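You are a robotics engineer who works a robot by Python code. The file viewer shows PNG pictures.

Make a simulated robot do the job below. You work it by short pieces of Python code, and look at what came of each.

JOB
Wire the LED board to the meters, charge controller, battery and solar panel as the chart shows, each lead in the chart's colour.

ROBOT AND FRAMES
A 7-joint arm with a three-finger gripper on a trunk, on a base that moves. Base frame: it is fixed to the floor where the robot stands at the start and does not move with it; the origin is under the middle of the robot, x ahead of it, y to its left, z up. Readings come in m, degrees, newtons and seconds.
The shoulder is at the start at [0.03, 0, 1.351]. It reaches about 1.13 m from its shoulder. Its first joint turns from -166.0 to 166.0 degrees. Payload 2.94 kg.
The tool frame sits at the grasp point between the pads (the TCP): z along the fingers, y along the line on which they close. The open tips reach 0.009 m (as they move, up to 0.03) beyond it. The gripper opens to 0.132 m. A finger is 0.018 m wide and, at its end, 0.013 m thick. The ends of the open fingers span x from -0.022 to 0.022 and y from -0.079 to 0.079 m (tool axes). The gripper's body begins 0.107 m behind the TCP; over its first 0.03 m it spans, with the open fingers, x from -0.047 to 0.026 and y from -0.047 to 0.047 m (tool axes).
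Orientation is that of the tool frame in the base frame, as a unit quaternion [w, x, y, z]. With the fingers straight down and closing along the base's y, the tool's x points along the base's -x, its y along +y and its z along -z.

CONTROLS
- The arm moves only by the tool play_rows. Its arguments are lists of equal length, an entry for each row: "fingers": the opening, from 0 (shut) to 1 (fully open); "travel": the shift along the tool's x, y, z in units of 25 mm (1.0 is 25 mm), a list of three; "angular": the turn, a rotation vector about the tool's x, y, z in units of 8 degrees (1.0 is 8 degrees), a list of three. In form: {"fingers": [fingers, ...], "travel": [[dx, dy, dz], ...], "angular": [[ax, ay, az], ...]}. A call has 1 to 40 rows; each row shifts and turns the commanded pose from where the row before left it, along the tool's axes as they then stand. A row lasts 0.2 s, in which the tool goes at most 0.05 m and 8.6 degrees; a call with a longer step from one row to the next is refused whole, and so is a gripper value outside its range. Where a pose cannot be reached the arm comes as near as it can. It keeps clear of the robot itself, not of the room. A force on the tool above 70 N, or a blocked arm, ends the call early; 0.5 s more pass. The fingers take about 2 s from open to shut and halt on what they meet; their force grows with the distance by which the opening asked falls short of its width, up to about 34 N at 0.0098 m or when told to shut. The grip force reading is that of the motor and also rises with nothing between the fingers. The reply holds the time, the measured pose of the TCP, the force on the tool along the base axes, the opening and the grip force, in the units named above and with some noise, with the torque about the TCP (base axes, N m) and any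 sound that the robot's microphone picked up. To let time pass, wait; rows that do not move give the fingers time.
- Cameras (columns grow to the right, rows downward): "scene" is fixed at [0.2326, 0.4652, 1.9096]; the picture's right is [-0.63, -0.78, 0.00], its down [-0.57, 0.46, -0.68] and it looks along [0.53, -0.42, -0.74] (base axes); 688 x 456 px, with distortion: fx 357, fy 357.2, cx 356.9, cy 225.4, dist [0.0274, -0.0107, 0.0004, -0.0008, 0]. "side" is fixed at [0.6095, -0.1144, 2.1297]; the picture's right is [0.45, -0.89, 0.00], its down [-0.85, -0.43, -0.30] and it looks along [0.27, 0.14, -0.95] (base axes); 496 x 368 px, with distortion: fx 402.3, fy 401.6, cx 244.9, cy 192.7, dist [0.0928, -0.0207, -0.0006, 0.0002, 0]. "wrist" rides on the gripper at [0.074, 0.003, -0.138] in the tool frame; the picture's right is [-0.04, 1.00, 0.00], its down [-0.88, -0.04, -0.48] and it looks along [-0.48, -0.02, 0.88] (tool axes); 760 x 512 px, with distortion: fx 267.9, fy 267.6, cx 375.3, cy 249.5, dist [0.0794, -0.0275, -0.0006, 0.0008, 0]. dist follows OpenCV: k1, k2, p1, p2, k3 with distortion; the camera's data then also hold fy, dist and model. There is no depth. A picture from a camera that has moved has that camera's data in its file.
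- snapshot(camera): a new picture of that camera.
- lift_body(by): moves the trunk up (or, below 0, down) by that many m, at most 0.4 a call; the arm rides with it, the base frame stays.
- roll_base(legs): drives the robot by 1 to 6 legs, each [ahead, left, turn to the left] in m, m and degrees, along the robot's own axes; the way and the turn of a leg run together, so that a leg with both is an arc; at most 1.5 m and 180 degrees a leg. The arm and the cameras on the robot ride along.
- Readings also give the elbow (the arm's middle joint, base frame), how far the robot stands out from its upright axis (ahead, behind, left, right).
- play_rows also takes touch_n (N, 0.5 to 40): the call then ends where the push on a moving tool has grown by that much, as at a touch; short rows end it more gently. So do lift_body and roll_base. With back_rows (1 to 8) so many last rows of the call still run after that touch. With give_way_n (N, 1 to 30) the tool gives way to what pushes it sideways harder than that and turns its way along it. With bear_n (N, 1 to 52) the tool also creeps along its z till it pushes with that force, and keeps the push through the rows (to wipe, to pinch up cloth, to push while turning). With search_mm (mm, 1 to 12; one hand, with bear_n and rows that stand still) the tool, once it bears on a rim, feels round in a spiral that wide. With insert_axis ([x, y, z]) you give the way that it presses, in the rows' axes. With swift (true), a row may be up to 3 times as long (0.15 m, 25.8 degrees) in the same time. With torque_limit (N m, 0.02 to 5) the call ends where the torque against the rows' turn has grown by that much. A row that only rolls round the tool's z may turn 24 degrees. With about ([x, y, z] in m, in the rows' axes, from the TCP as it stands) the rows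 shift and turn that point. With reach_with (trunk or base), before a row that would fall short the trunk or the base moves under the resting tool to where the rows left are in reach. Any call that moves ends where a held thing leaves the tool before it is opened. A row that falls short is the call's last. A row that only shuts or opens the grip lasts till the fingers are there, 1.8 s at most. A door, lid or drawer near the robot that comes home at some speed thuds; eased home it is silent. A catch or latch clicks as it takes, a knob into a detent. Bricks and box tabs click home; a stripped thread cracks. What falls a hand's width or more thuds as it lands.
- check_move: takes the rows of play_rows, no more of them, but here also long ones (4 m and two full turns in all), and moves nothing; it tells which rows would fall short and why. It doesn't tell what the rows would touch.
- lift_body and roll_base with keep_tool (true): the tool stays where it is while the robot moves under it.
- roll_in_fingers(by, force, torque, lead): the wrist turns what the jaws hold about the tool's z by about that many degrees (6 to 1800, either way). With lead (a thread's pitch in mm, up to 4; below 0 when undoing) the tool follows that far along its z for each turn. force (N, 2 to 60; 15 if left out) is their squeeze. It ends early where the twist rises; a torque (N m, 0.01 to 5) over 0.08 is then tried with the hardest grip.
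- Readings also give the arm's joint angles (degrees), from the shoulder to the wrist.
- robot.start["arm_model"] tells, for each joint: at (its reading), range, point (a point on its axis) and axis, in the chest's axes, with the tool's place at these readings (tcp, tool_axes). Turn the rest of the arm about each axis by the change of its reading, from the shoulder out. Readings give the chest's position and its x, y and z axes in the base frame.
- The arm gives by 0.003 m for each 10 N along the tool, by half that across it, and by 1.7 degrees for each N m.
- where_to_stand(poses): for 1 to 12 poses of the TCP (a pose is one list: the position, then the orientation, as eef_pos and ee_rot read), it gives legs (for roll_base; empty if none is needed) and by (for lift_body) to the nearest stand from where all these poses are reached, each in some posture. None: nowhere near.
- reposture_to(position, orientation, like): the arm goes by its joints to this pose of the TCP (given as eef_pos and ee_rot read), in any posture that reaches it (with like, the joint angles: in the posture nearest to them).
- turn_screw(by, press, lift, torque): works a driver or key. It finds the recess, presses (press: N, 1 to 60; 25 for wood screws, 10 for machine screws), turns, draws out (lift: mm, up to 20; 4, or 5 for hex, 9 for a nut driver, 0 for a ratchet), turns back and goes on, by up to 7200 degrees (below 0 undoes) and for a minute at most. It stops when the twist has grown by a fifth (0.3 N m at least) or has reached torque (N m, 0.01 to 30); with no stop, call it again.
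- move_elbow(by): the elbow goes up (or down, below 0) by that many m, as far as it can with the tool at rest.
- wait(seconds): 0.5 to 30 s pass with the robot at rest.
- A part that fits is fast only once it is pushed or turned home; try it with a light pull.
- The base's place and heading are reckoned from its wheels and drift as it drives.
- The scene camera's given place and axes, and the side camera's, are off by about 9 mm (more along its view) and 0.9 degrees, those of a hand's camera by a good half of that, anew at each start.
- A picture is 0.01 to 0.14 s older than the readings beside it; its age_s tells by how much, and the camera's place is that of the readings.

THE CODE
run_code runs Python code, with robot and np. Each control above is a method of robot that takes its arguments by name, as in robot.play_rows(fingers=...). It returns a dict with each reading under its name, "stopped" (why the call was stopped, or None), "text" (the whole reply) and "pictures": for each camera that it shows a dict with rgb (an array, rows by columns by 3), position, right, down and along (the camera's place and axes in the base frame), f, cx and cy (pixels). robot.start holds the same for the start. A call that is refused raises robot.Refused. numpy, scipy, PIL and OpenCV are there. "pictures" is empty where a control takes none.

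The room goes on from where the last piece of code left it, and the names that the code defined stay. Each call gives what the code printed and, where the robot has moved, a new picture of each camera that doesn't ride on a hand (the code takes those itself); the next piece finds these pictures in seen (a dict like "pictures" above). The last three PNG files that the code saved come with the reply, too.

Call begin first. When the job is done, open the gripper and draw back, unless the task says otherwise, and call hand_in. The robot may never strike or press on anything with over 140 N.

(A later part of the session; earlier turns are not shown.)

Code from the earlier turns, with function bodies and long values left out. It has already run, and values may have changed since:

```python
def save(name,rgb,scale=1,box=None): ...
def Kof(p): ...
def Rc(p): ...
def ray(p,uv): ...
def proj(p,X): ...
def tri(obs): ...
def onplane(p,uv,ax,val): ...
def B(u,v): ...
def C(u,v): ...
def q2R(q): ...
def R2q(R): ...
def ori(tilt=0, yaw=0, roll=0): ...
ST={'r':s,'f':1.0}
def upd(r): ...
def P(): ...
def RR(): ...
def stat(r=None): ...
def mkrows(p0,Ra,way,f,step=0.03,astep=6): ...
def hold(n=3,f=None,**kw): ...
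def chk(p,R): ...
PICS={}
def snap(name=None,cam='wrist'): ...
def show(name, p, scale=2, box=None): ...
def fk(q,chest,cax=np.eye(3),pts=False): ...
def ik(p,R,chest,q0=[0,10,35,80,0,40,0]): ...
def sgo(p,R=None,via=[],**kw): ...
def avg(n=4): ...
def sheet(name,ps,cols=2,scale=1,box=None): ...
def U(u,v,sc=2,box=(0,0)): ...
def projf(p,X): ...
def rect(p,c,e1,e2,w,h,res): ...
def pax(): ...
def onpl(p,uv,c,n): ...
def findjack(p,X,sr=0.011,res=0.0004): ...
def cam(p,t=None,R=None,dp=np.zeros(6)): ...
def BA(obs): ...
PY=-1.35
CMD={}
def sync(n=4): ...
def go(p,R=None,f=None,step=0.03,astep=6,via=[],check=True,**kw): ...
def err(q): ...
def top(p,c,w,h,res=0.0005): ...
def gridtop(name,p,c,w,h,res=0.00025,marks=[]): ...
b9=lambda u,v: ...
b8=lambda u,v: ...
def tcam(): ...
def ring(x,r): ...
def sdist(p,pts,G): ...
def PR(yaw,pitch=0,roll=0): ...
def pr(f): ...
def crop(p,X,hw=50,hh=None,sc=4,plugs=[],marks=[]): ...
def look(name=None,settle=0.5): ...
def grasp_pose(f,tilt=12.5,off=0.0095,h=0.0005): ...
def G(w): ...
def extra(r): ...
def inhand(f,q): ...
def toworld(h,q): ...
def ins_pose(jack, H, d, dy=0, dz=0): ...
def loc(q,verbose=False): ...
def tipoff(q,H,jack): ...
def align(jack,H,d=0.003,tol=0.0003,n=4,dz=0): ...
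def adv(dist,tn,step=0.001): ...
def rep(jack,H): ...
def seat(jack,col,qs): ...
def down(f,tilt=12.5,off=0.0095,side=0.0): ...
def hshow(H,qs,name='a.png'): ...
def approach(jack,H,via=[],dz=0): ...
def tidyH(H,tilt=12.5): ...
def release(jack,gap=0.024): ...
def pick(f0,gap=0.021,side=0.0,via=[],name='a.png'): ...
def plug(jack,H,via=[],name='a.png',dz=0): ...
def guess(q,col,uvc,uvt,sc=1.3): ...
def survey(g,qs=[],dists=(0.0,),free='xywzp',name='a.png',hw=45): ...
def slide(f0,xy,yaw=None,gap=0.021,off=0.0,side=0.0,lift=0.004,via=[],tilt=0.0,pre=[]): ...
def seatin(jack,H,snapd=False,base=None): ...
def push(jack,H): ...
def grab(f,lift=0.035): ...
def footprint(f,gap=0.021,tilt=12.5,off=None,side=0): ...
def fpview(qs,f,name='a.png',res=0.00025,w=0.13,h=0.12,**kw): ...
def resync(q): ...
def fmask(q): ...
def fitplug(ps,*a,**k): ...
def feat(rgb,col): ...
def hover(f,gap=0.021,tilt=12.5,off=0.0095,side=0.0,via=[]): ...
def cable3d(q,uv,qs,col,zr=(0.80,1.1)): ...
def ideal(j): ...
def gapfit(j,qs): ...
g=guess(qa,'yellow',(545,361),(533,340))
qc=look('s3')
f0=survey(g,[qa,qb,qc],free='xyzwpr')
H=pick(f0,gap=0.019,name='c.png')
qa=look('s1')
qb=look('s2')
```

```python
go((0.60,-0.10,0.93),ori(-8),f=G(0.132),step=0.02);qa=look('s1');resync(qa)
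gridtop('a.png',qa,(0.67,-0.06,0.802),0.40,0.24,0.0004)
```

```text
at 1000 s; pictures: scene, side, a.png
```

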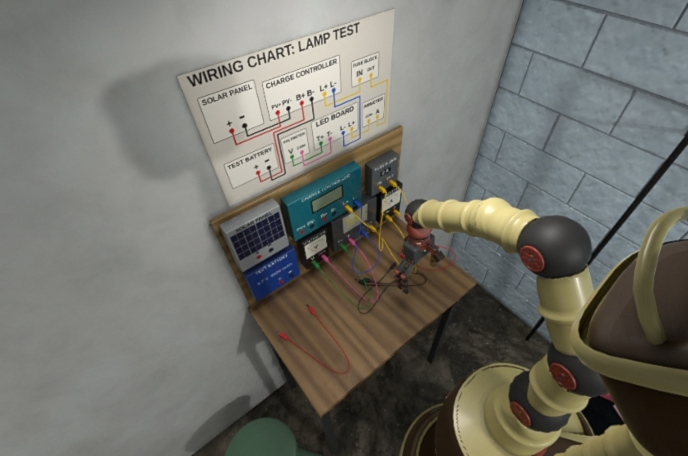

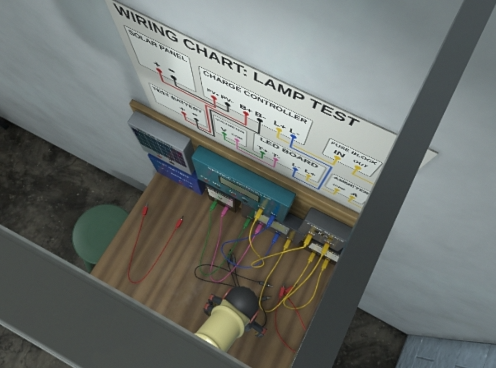

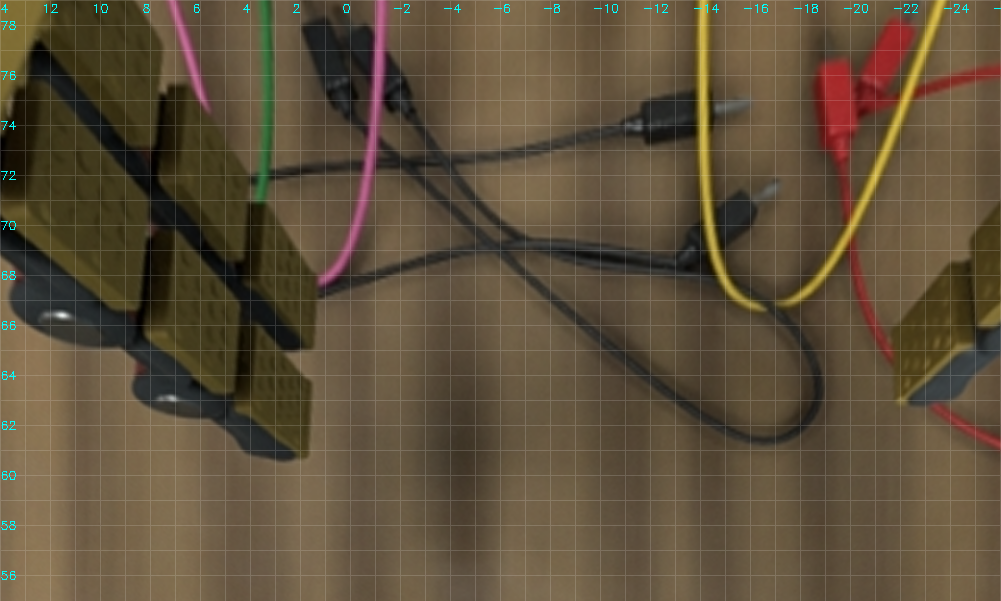

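```python
def cable_grab(x,y,yaw,z=None,gap=0.02,via=[]):
    R=ori(0,yaw)
    if z is None:
        go((x,y,0.89),R,f=G(gap),via=via);go((x,y,0.845),step=0.008,touch_n=4);q=look('h');resync(q)
        go((x,y,0.836),step=0.003,touch_n=3.5)
        c0=CMD['p'].copy();r=robot.play_rows(**mkrows(c0,CMD['R'],[(c0-[0,0,0.012],None)],ST['f'],0.001),touch_n=2.8);ST['r']=r
        q=look('d');CMD['p']=np.array([c0[0],c0[1],q['P'][2]]);print('touch' if r.get('stopped') else 'no touch',q['P'])
        go(CMD['p']+[0,0,0.0003])
    else:
        go((x,y,z+0.07),R,f=G(gap),via=via);go((x,y,z+0.02),step=0.008,touch_n=4);q=look('d')
    hold(1,f=0);hold(2);stat();return q
q=cable_grab(0.630,-0.131,54)
go(CMD['p']+[0.003,0.005,0.04],step=0.005,touch_n=4);q2=look();stat()
sheet('a.png',[q,q2],2,2,(230,150,530,450))
```

```text
touch [ 0.6303 -0.1309  0.8297]
t 1011.0 p [0.6299, -0.1314, 0.8294] yaw/roll/tilt [54.   0.3  0. ] F [-1.1, 0.2, -0.1] T [-0.01, -0.01, 0.03] gap 0.0007 gf 34.1 q [15.3, 5.8, 36.2, 98.8, 0.4, 39.0, -69.7]
t 1013.7 p [0.6315, -0.127, 0.8684] yaw/roll/tilt [54.   0.3  0. ] F [-0.2, -0.1, 0.5] T [0.01, 0.01, -0.01] gap 0.0007 gf 33.7 q [14.8, 3.3, 33.9, 99.0, 0.3, 43.7, -69.2]
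at 1014 s; pictures: scene, side, a.png
```

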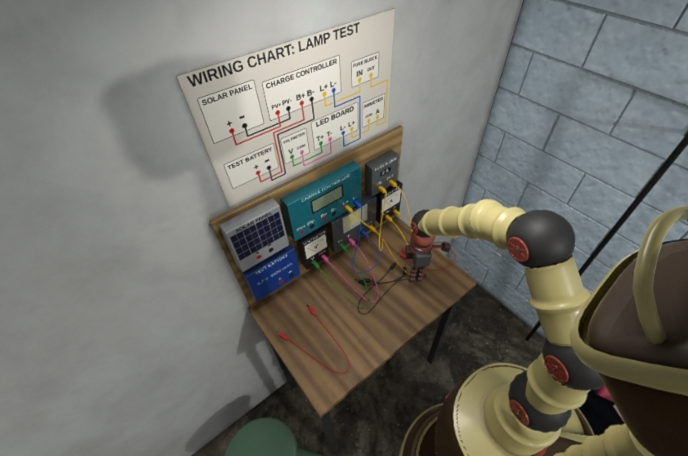

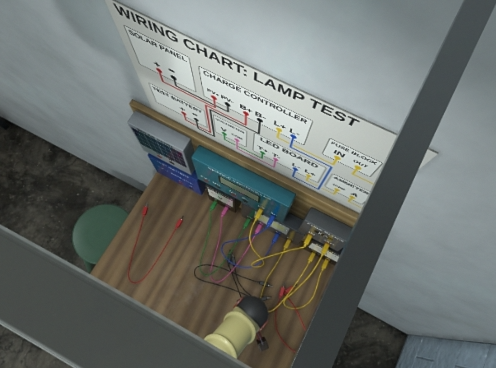

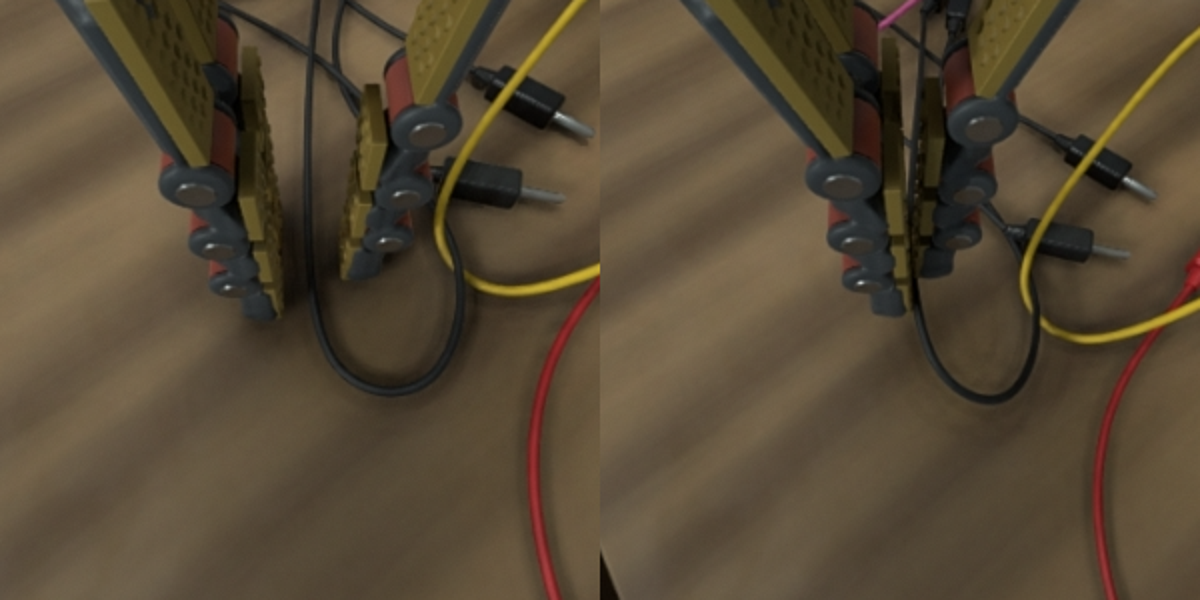

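```python
def sidecrop(name,cam_='scene',box=(270,190,470,380),sc=5):
    p=robot.snapshot(camera=cam_)['pictures'][cam_];save(name,p['rgb'],sc,box)
go((0.66,-0.09,0.95),step=0.005,touch_n=3);go((0.655,-0.09,1.06),ori(0,40),step=0.005,touch_n=3);q=look();stat()
show('a.png',q,2.5,(180,130,580,450));sidecrop('b.png',box=(300,170,480,340))
```

```text
t 1023.7 p [0.6544, -0.0893, 1.0591] yaw/roll/tilt [40.1  0.1 -0.1] F [-0.1, -0.6, 0.5] T [0.0, 0.01, 0.05] gap 0.0007 gf 34.0 q [10.0, -1.5, 22.4, 91.9, 0.1, 67.2, -50.3]
at 1024 s; pictures: scene, side, a.png, b.png
```

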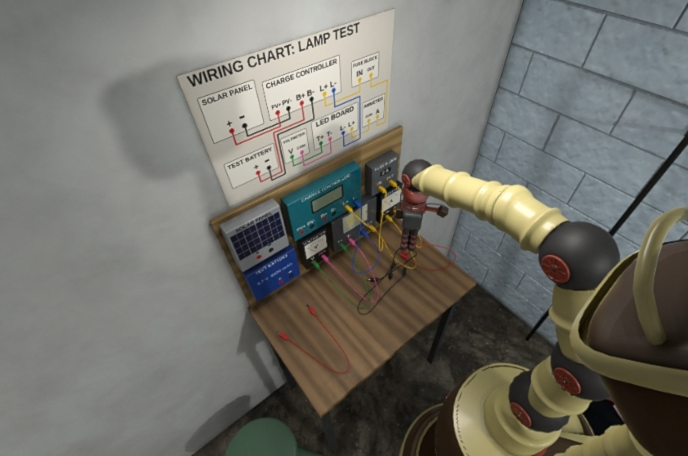

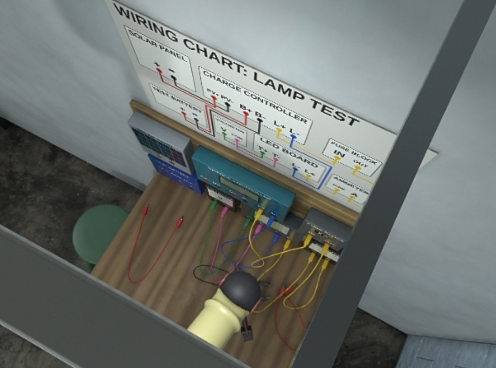

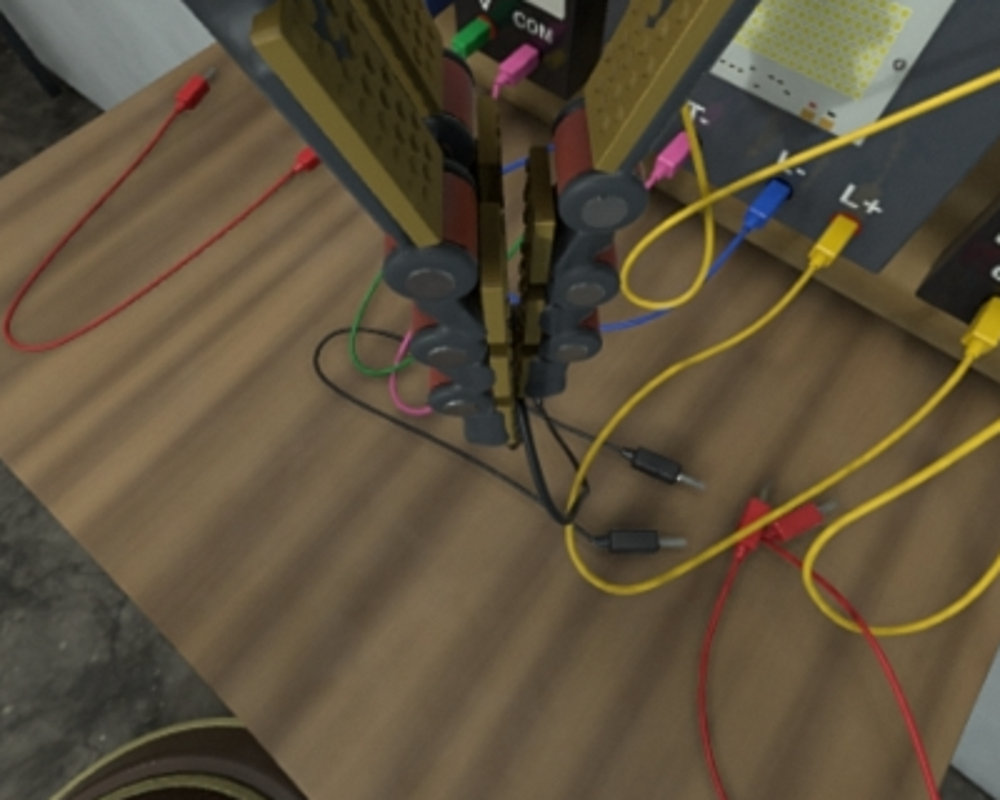

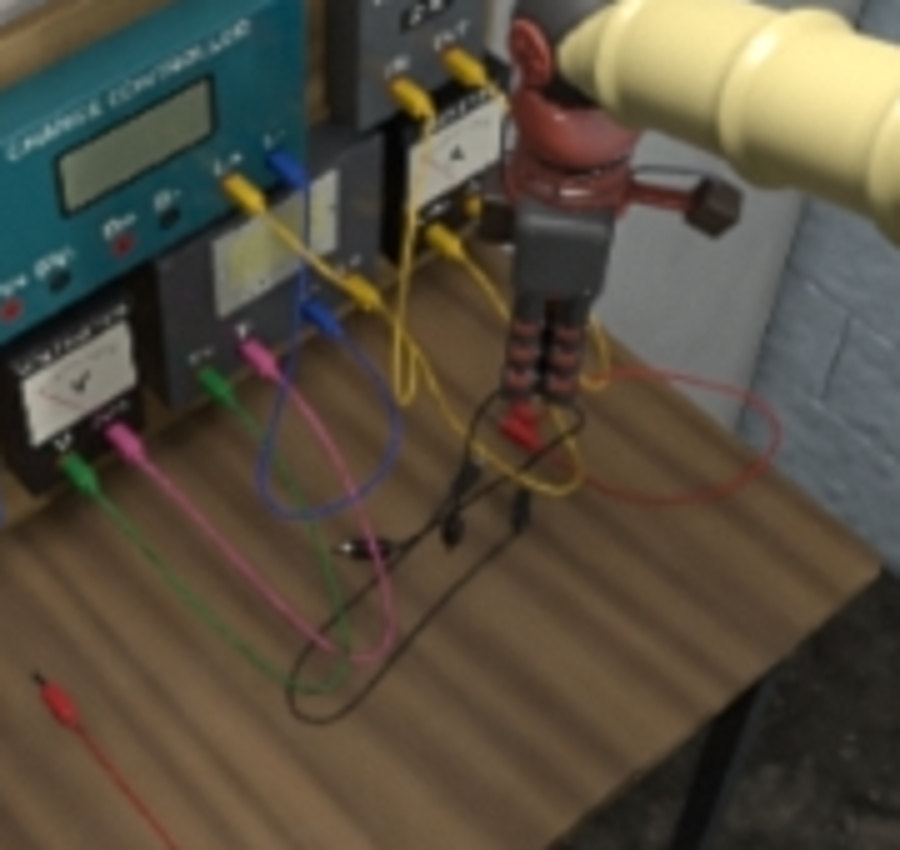

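```python
go((0.66,-0.11,1.14),step=0.004,touch_n=2.8);q1=look();stat();sidecrop('a.png',box=(320,150,480,320),sc=4)
go((0.665,-0.14,1.23),step=0.004,touch_n=2.8);q2=look();stat();sidecrop('b.png',box=(320,150,480,320),sc=4)
sheet('c.png',[q1,q2],2,2,(230,200,560,450))
```

```text
t 1029.0 p [0.6593, -0.1103, 1.1384] yaw/roll/tilt [40.1  0.1 -0.1] F [0.9, -0.4, -1.3] T [0.01, 0.02, 0.01] gap 0.0003 gf 33.5 q [12.1, 0.0, 17.3, 85.1, 0.1, 77.4, -52.4]
t 1035.3 p [0.6657, -0.1391, 1.2305] yaw/roll/tilt [40.1  0.1 -0.1] F [0.4, 0.5, -0.3] T [-0.03, -0.01, 0.01] gap 0.0003 gf 33.7 q [15.1, 4.6, 11.1, 74.3, 0.1, 90.0, -55.3]
at 1036 s; pictures: scene, side, a.png, b.png, c.png
```

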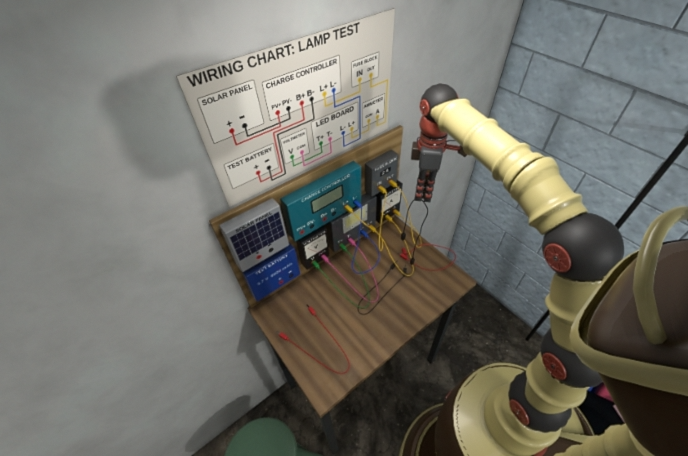

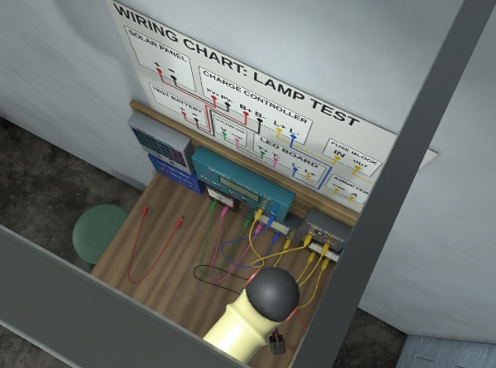

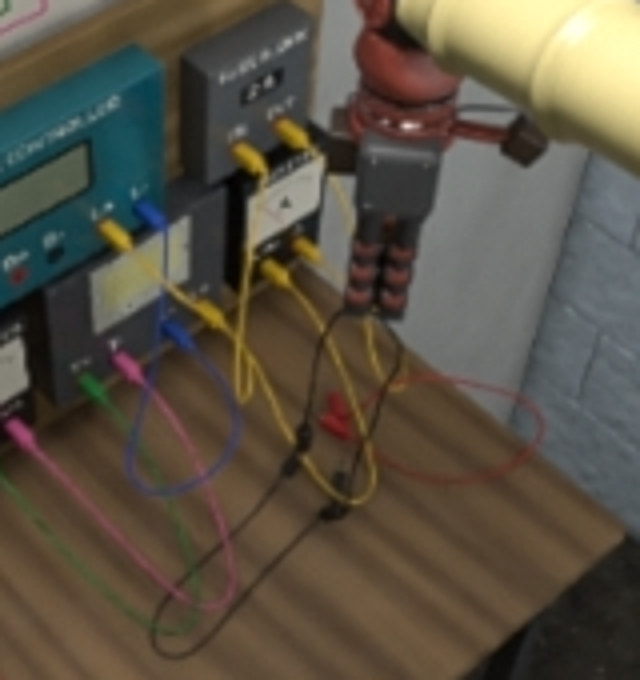

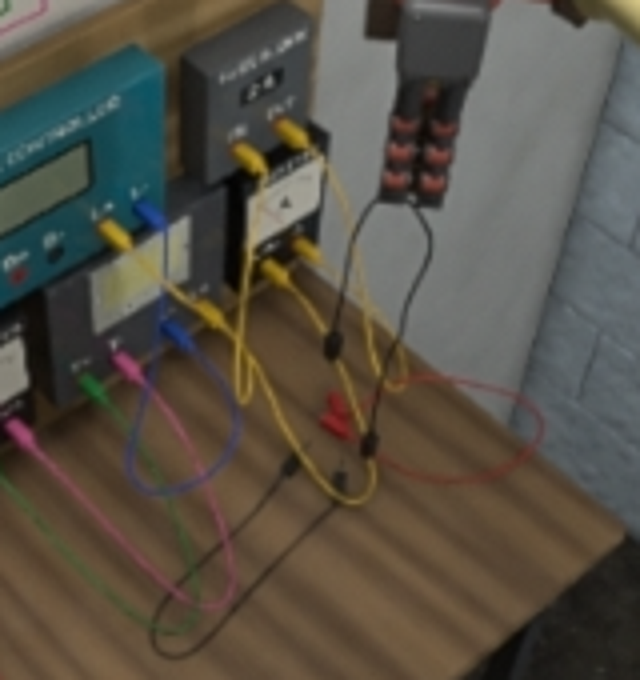

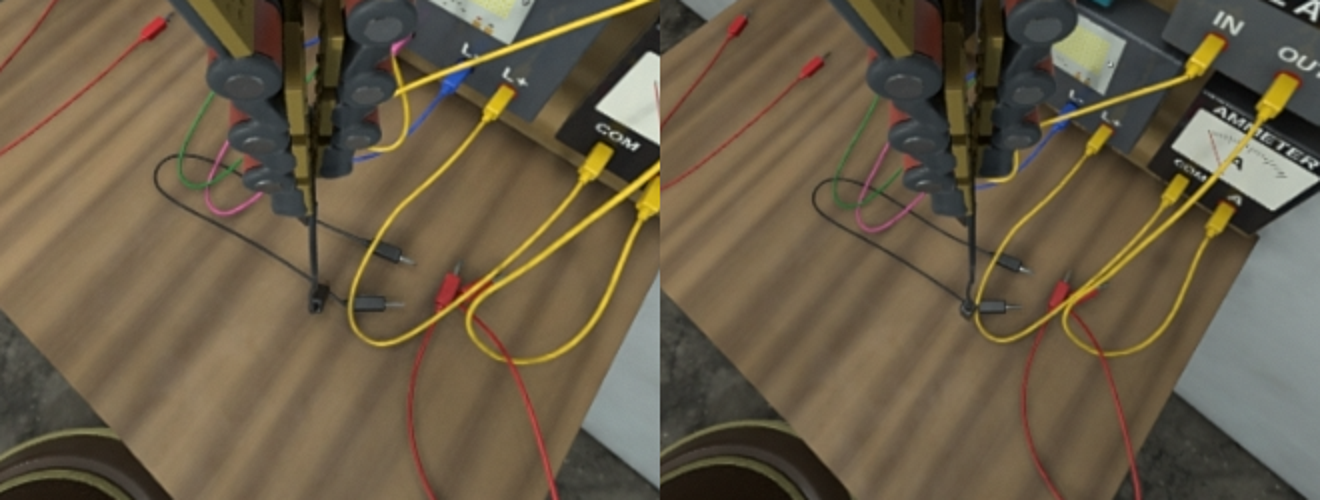

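```python
print('front edge',onplane(PICS['s1'],U(380,511,1),2,0.8))
go((0.60,-0.10,1.23),ori(0,20),step=0.008,astep=2);go((0.60,0.165,1.20),ori(0,0),step=0.008,astep=2);upd(robot.wait(seconds=3));q=look();resync(q);stat()
show('a.png',q,2,(200,200,560,512));sidecrop('b.png',box=(240,200,440,420),sc=4)
```

```text
front edge [ 0.4329 -0.0889  0.8   ]
t 1050.0 p [0.6006, 0.1656, 1.2005] yaw/roll/tilt [ 0.1 -0.   0.2] F [0.2, 0.0, 0.0] T [0.03, -0.02, 0.0] gap 0.0003 gf 33.4 q [-20.3, -4.8, 14.6, 85.6, -0.1, 84.2, 20.1]
at 1050 s; pictures: scene, side, a.png, b.png
```

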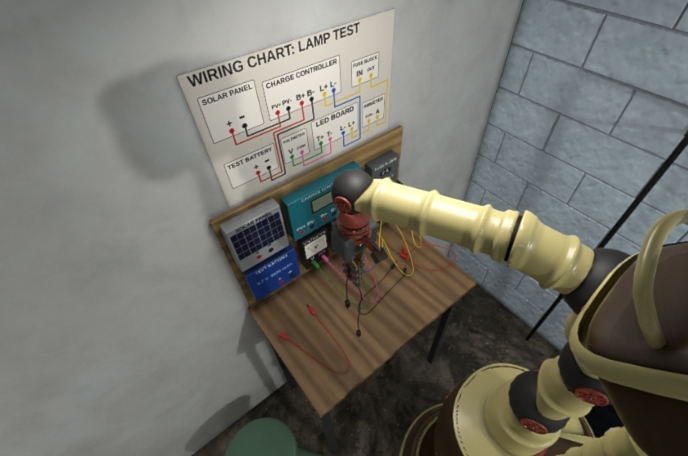

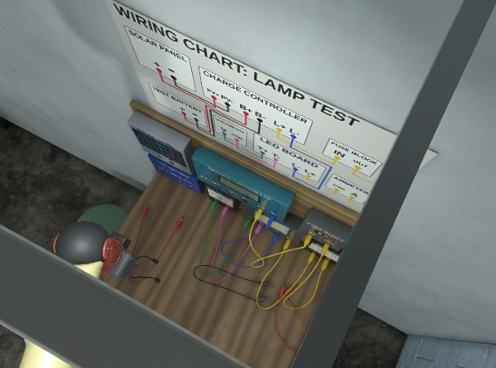

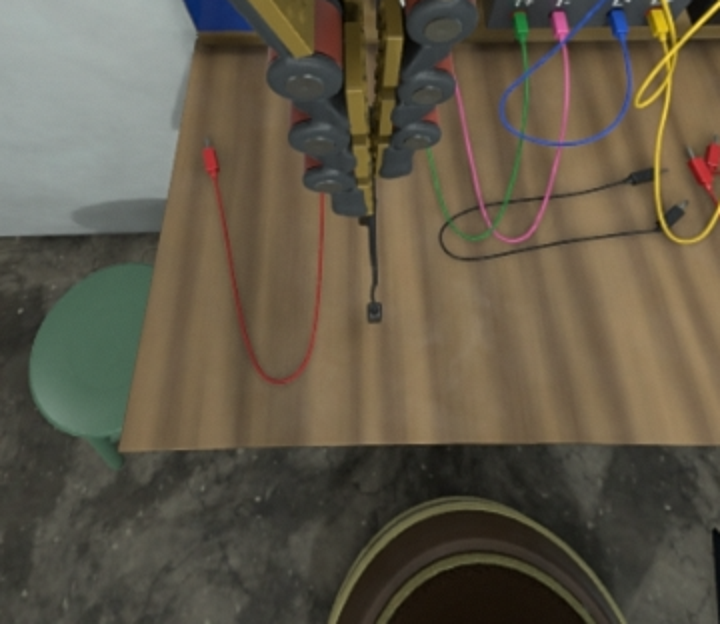

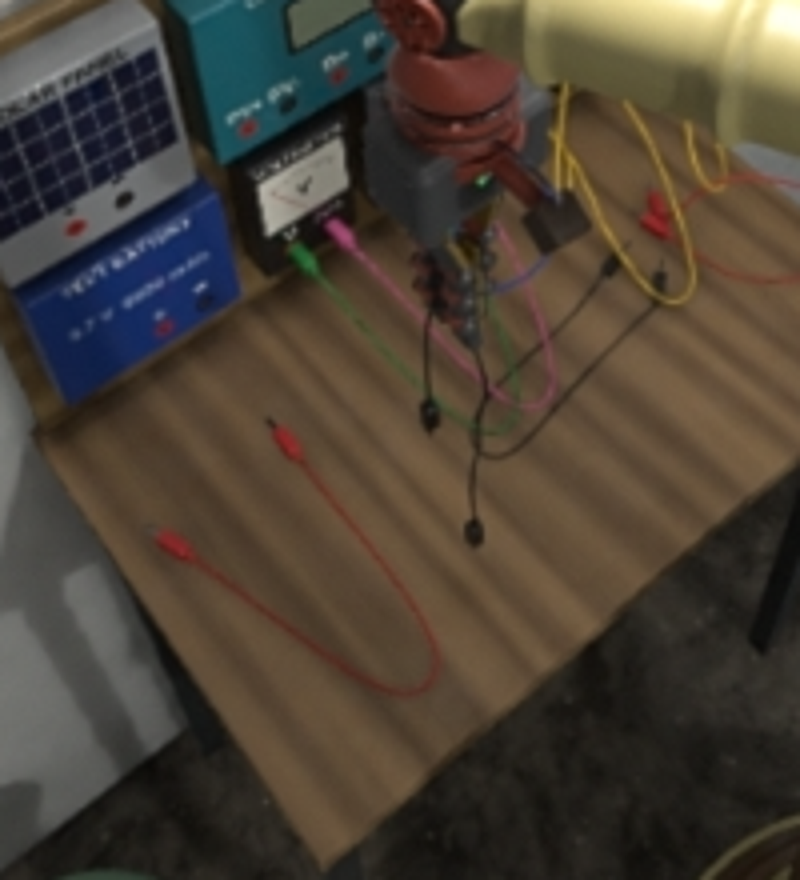

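```python
print('front edge',onplane(q,U(380,445,2,(200,200)),2,0.8),'corner',onplane(q,U(121,451,2,(200,200)),2,0.8))
sp=robot.snapshot(camera='scene')['pictures']['scene']
print(tri([(q,U(374,312,2,(200,200))),(sp,(240+473/4,200+533/4))]))
go((0.595,0.165,1.16),step=0.008)
go((0.595,0.08,1.05),step=0.006);q1=look()
go((0.595,-0.02,0.94),step=0.006);q2=look()
sheet('a.png',[q1,q2],2,1.5,(100,200,600,512))
```

```text
front edge [0.5045 0.1598 0.8   ] corner [0.5108 0.3782 0.8   ]
(array([0.5913, 0.1651, 0.9374]), array([0.0038, 0.0038]))
at 1064 s; pictures: scene, side, a.png
```

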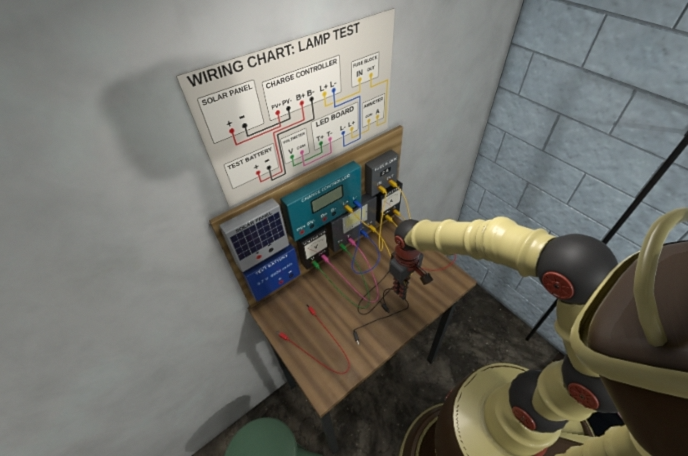

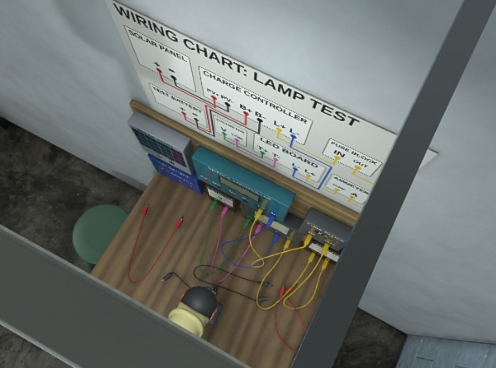

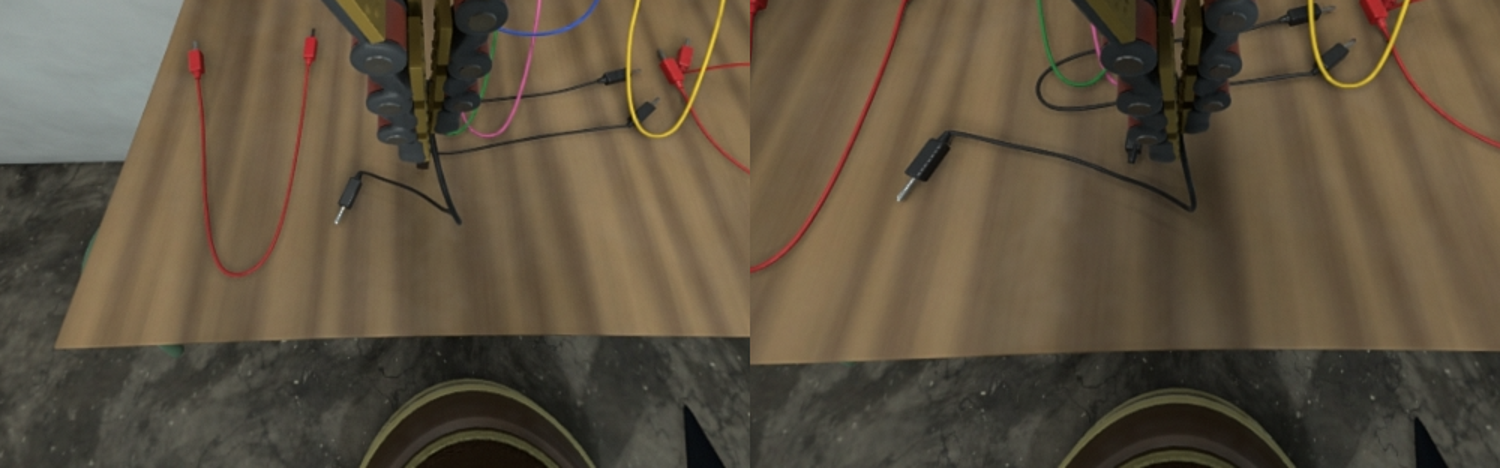

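```python
go((0.585,-0.11,0.87),step=0.006);go((0.58,-0.17,0.838),step=0.005,touch_n=4);q1=look()
hold(1,f=G(0.015));hold(2);go(CMD['p']+[0,0,0.06],step=0.008)
go((0.60,-0.0,0.96),ori(-8),f=G(0.132));qa=look('s1');resync(qa)
gridtop('a.png',qa,(0.63,-0.02,0.805),0.44,0.26,0.0004)
```

```text
at 1079 s; pictures: scene, side, a.png
```

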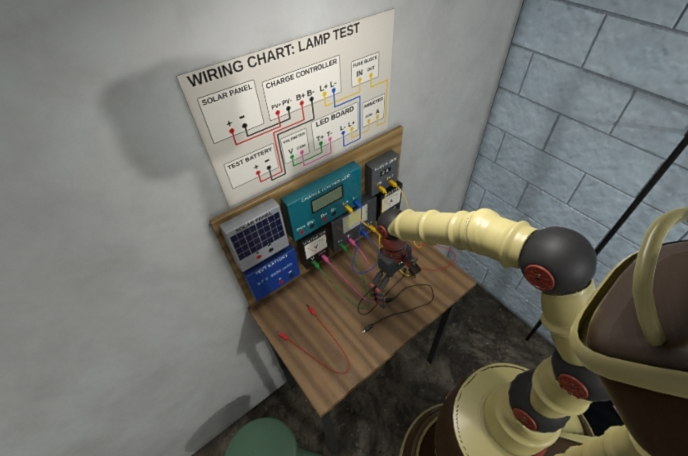

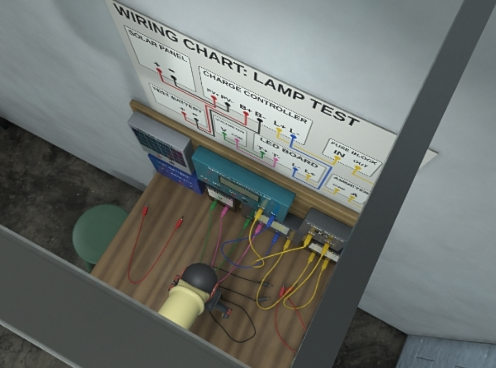

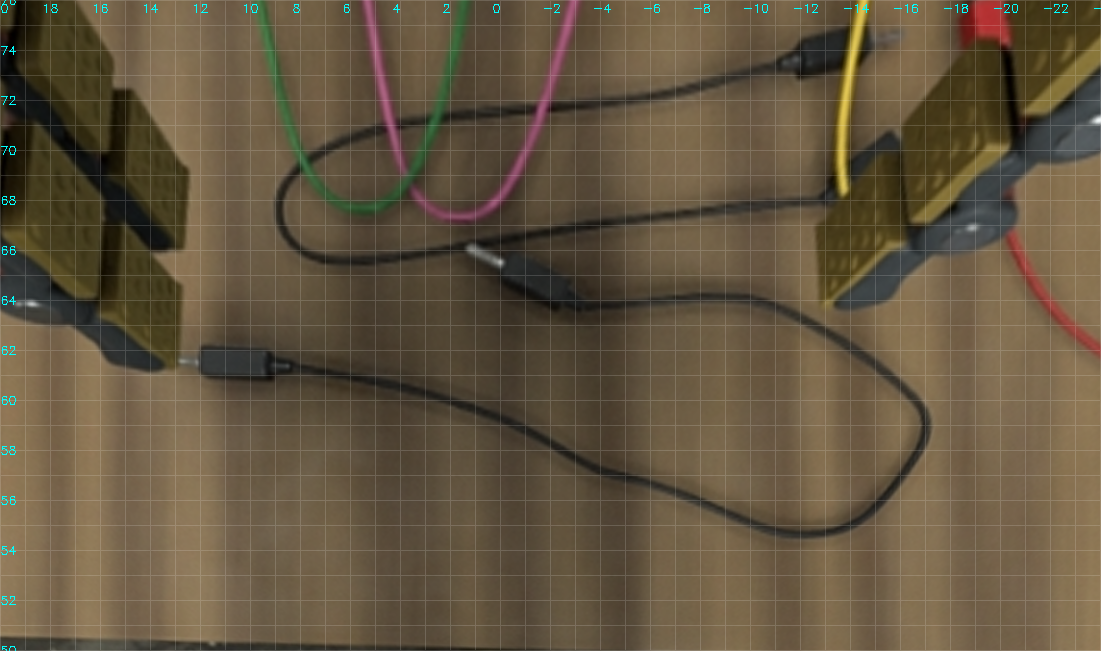

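```python
f0=fitplug([qa],'black',0.615,0.106,86);pr(f0)
fA2=fitplug([qa],'black',0.647,-0.014,60);pr(fA2)
H=pick(f0,gap=0.022,name='c.png',via=[((0.61,0.07,0.96),ori(5,60))])
```

```text
black [0.6146 0.1042 0.806 ] yaw 85.7 pitch 0.0 roll 0.0 rms 0.13 grow -0.16
black [ 0.6474 -0.0132  0.806 ] yaw 64.4 pitch 0.0 roll 0.0 rms 0.17 grow -0.04
black [0.6141 0.1036 0.806 ] yaw 86.2 pitch 0.0 roll 0.0 rms 0.13 grow -0.31
touch dz mm -1.6 F [-1.0, -0.7, 0.4]
in hand [-10.9   0.5  31.1] shift -0.0 corr 0.83 gap 0.0123 gf 34.1
tidy [-10.9   0.5  31.1]
at 1097 s; pictures: scene, side, c.png
```

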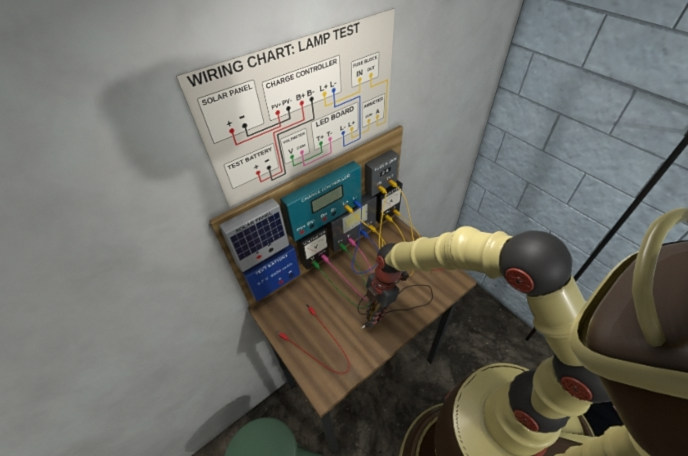

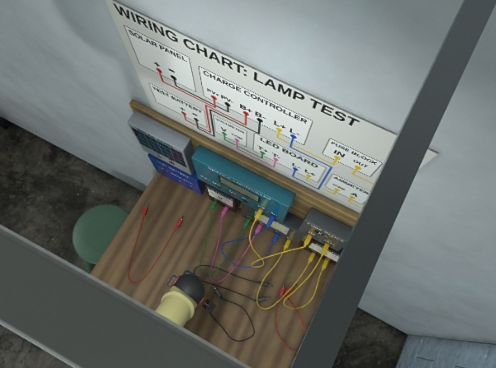

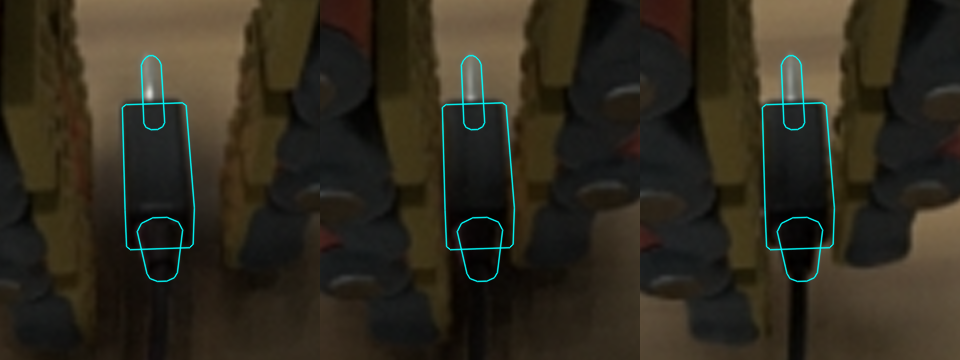

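```python
ok=plug('Bat-',H,via=[((0.63,0.12,0.97),ori(12.5,55)),((0.74,0.19,0.98),ori(12.5,PY))]);print(ok)
if ok:
    go((0.78,0.21,1.0),ori(5));go((0.63,0.05,0.98),ori(-5),f=G(0.132),via=[((0.66,0.15,1.02),None)]);qa=look('s1');resync(qa);show('b.png',qa,1.5)
```

```text
no jacks seen
off [ 2.8 -0.6  1.5]
no jacks seen
off [ 5.6 -0.5 -0.6]
no jacks seen
off [ 4.9  0.2 -0.5]
no jacks seen
tip [-5.1 -0.4 -0.6] F [-3.4, -0.6, 1.4] T [-0.05, 0.04, -0.05] gap 0.0123
[(9.3, 1), (8.6, 1), (11.8, 1), (16.9, 1)]
no jacks seen
tip [-17.   -0.2   0.4] F [-18.3, -0.3, 3.3] T [-0.04, 0.27, 0.07] gap 0.0123
F before opening [-4.9, -2.1, -0.7]
[] gap 0.0239
True
at 1138 s; pictures: scene, side, a.png, b.png
```

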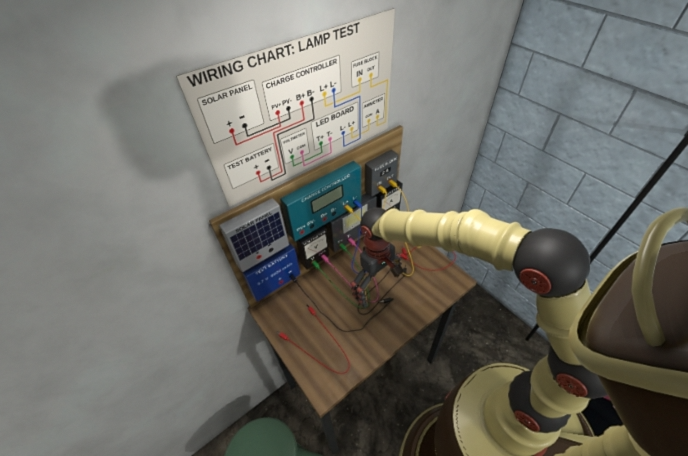

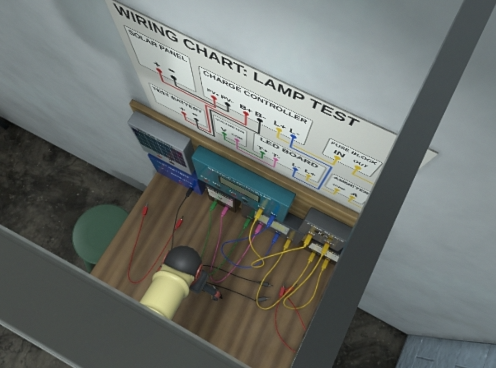

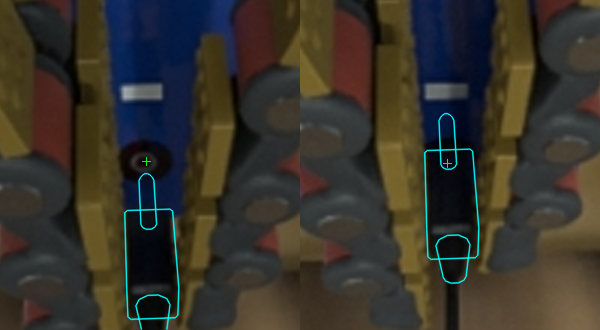

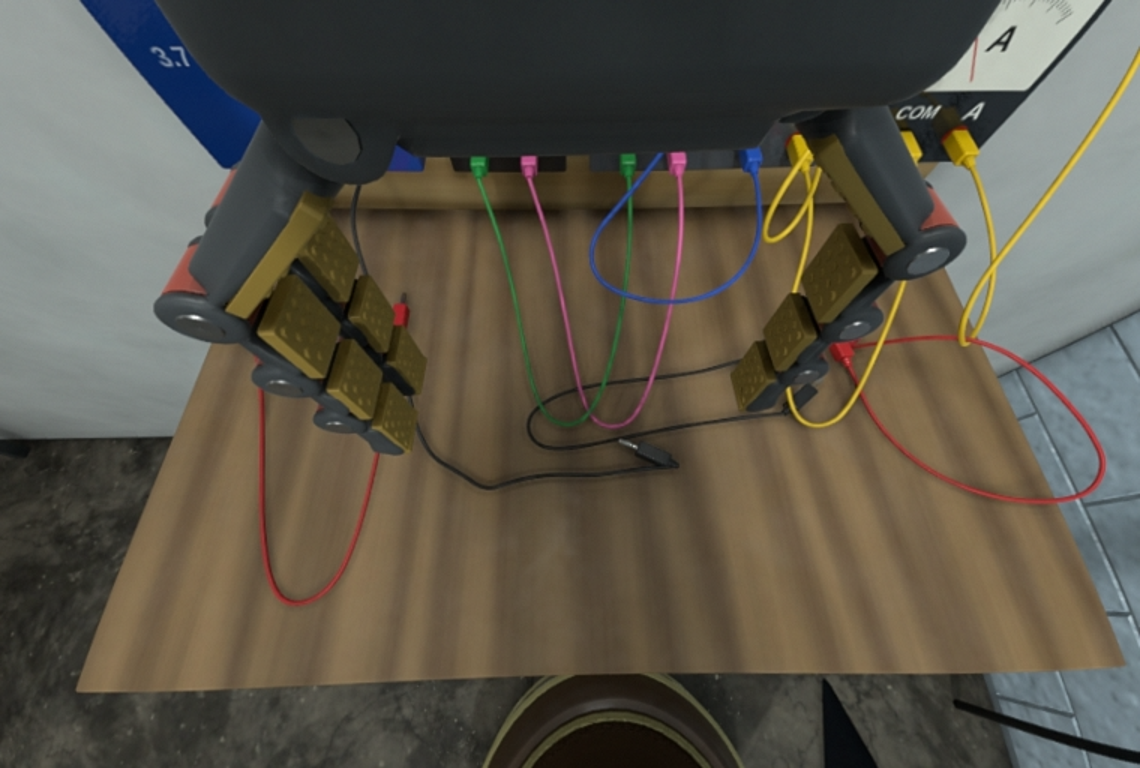

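```python
f0=fitplug([qa],'black',0.647,-0.0135,64);pr(f0)
fpview([qa],f0,'c.png',tilt=0,off=-0.003,gap=0.019)
f1=slide(f0,(0.612,-0.035),-65,gap=0.019,off=-0.003,lift=0.01,via=[((0.625,-0.025,0.845),ori(0,0))],pre=[((0.63,0.0,0.95),ori(0,50))])
if f1: show('b.png',PICS['sl'],2,(200,180,560,460))
```

```text
black [ 0.6471 -0.012   0.806 ] yaw 63.3 pitch 0.0 roll 0.0 rms 0.25 grow 0.30
black [ 0.6474 -0.0144  0.806 ] yaw 62.0 pitch 0.0 roll 0.0 rms 0.23 grow -0.12
touch dz mm 2.0 F [0.0, 0.1, 2.3]
gap 0.0118
black [ 0.6133 -0.0325  0.806 ] yaw -66.2 pitch 0.0 roll 0.0 rms 0.14 grow 0.07
at 1161 s; pictures: scene, side, c.png, b.png
```

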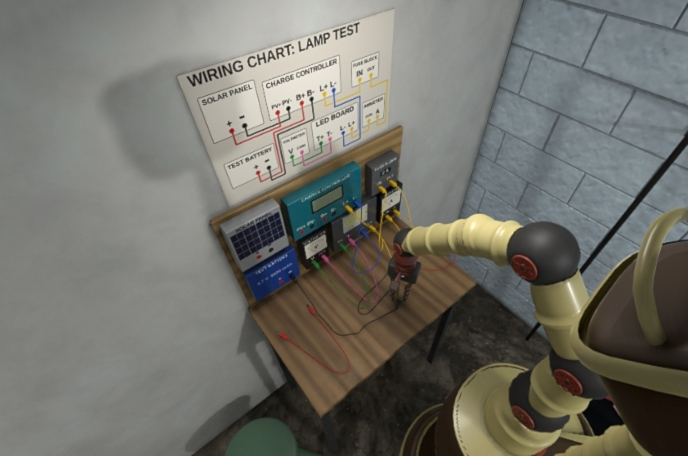

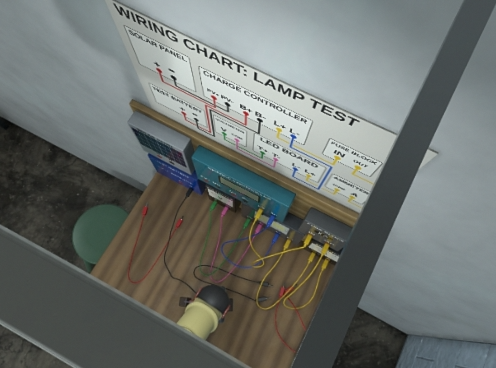

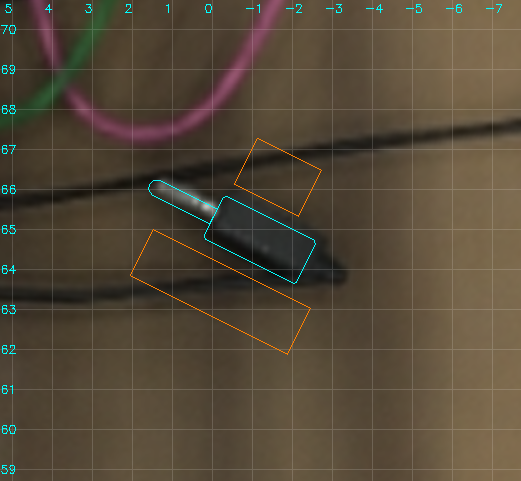

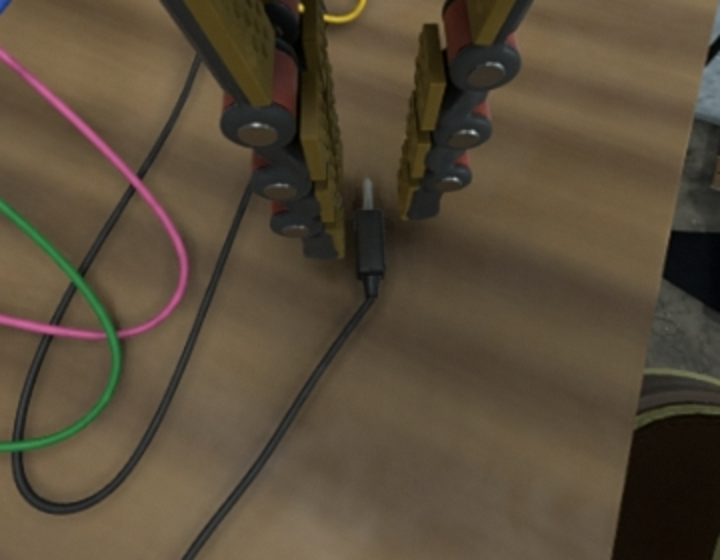

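```python
H=pick(f1,gap=0.027,name='c.png')
if H:
    ok=plug('B-',H,via=[((0.63,0.0,0.98),ori(12.5,-45)),((0.70,0.04,1.13),ori(12.5,PY)),((0.78,0.02,1.125),None)]);print(ok)
    if ok:
        go((0.76,0.03,1.18),ori(8));go((0.66,0.22,1.02),ori(5),f=G(0.132),via=[((0.64,0.15,1.18),None)]);qa=look('s1');resync(qa);show('b.png',qa,1.5)
```

```text
black [ 0.6138 -0.0319  0.806 ] yaw -66.1 pitch 0.0 roll 0.0 rms 0.16 grow -0.28
touch dz mm -1.1 F [-0.3, 2.1, 1.3]
in hand [-12.2   0.5  30.5] shift 0.6 corr 0.86 gap 0.012 gf 34.0
tidy [-12.3   0.5  30.8]
off [ 3.7 -0.5 -0.6]
off [ 4.1 -0.   0.3]
tip [-3.6 -0.1 -0.3] F [-2.6, 3.8, -1.1] T [0.11, 0.1, 0.1] gap 0.012
[(7.1, 1), (8.5, 1), (11.1, 1), (13.2, 1)]
tip [-17.6   0.4  -1. ] F [-14.3, 3.9, -1.5] T [0.13, 0.37, 0.2] gap 0.012
F before opening [-6.4, 2.2, 0.3]
[] gap 0.0235
True
at 1221 s; pictures: scene, side, c.png, a.png, b.png
```

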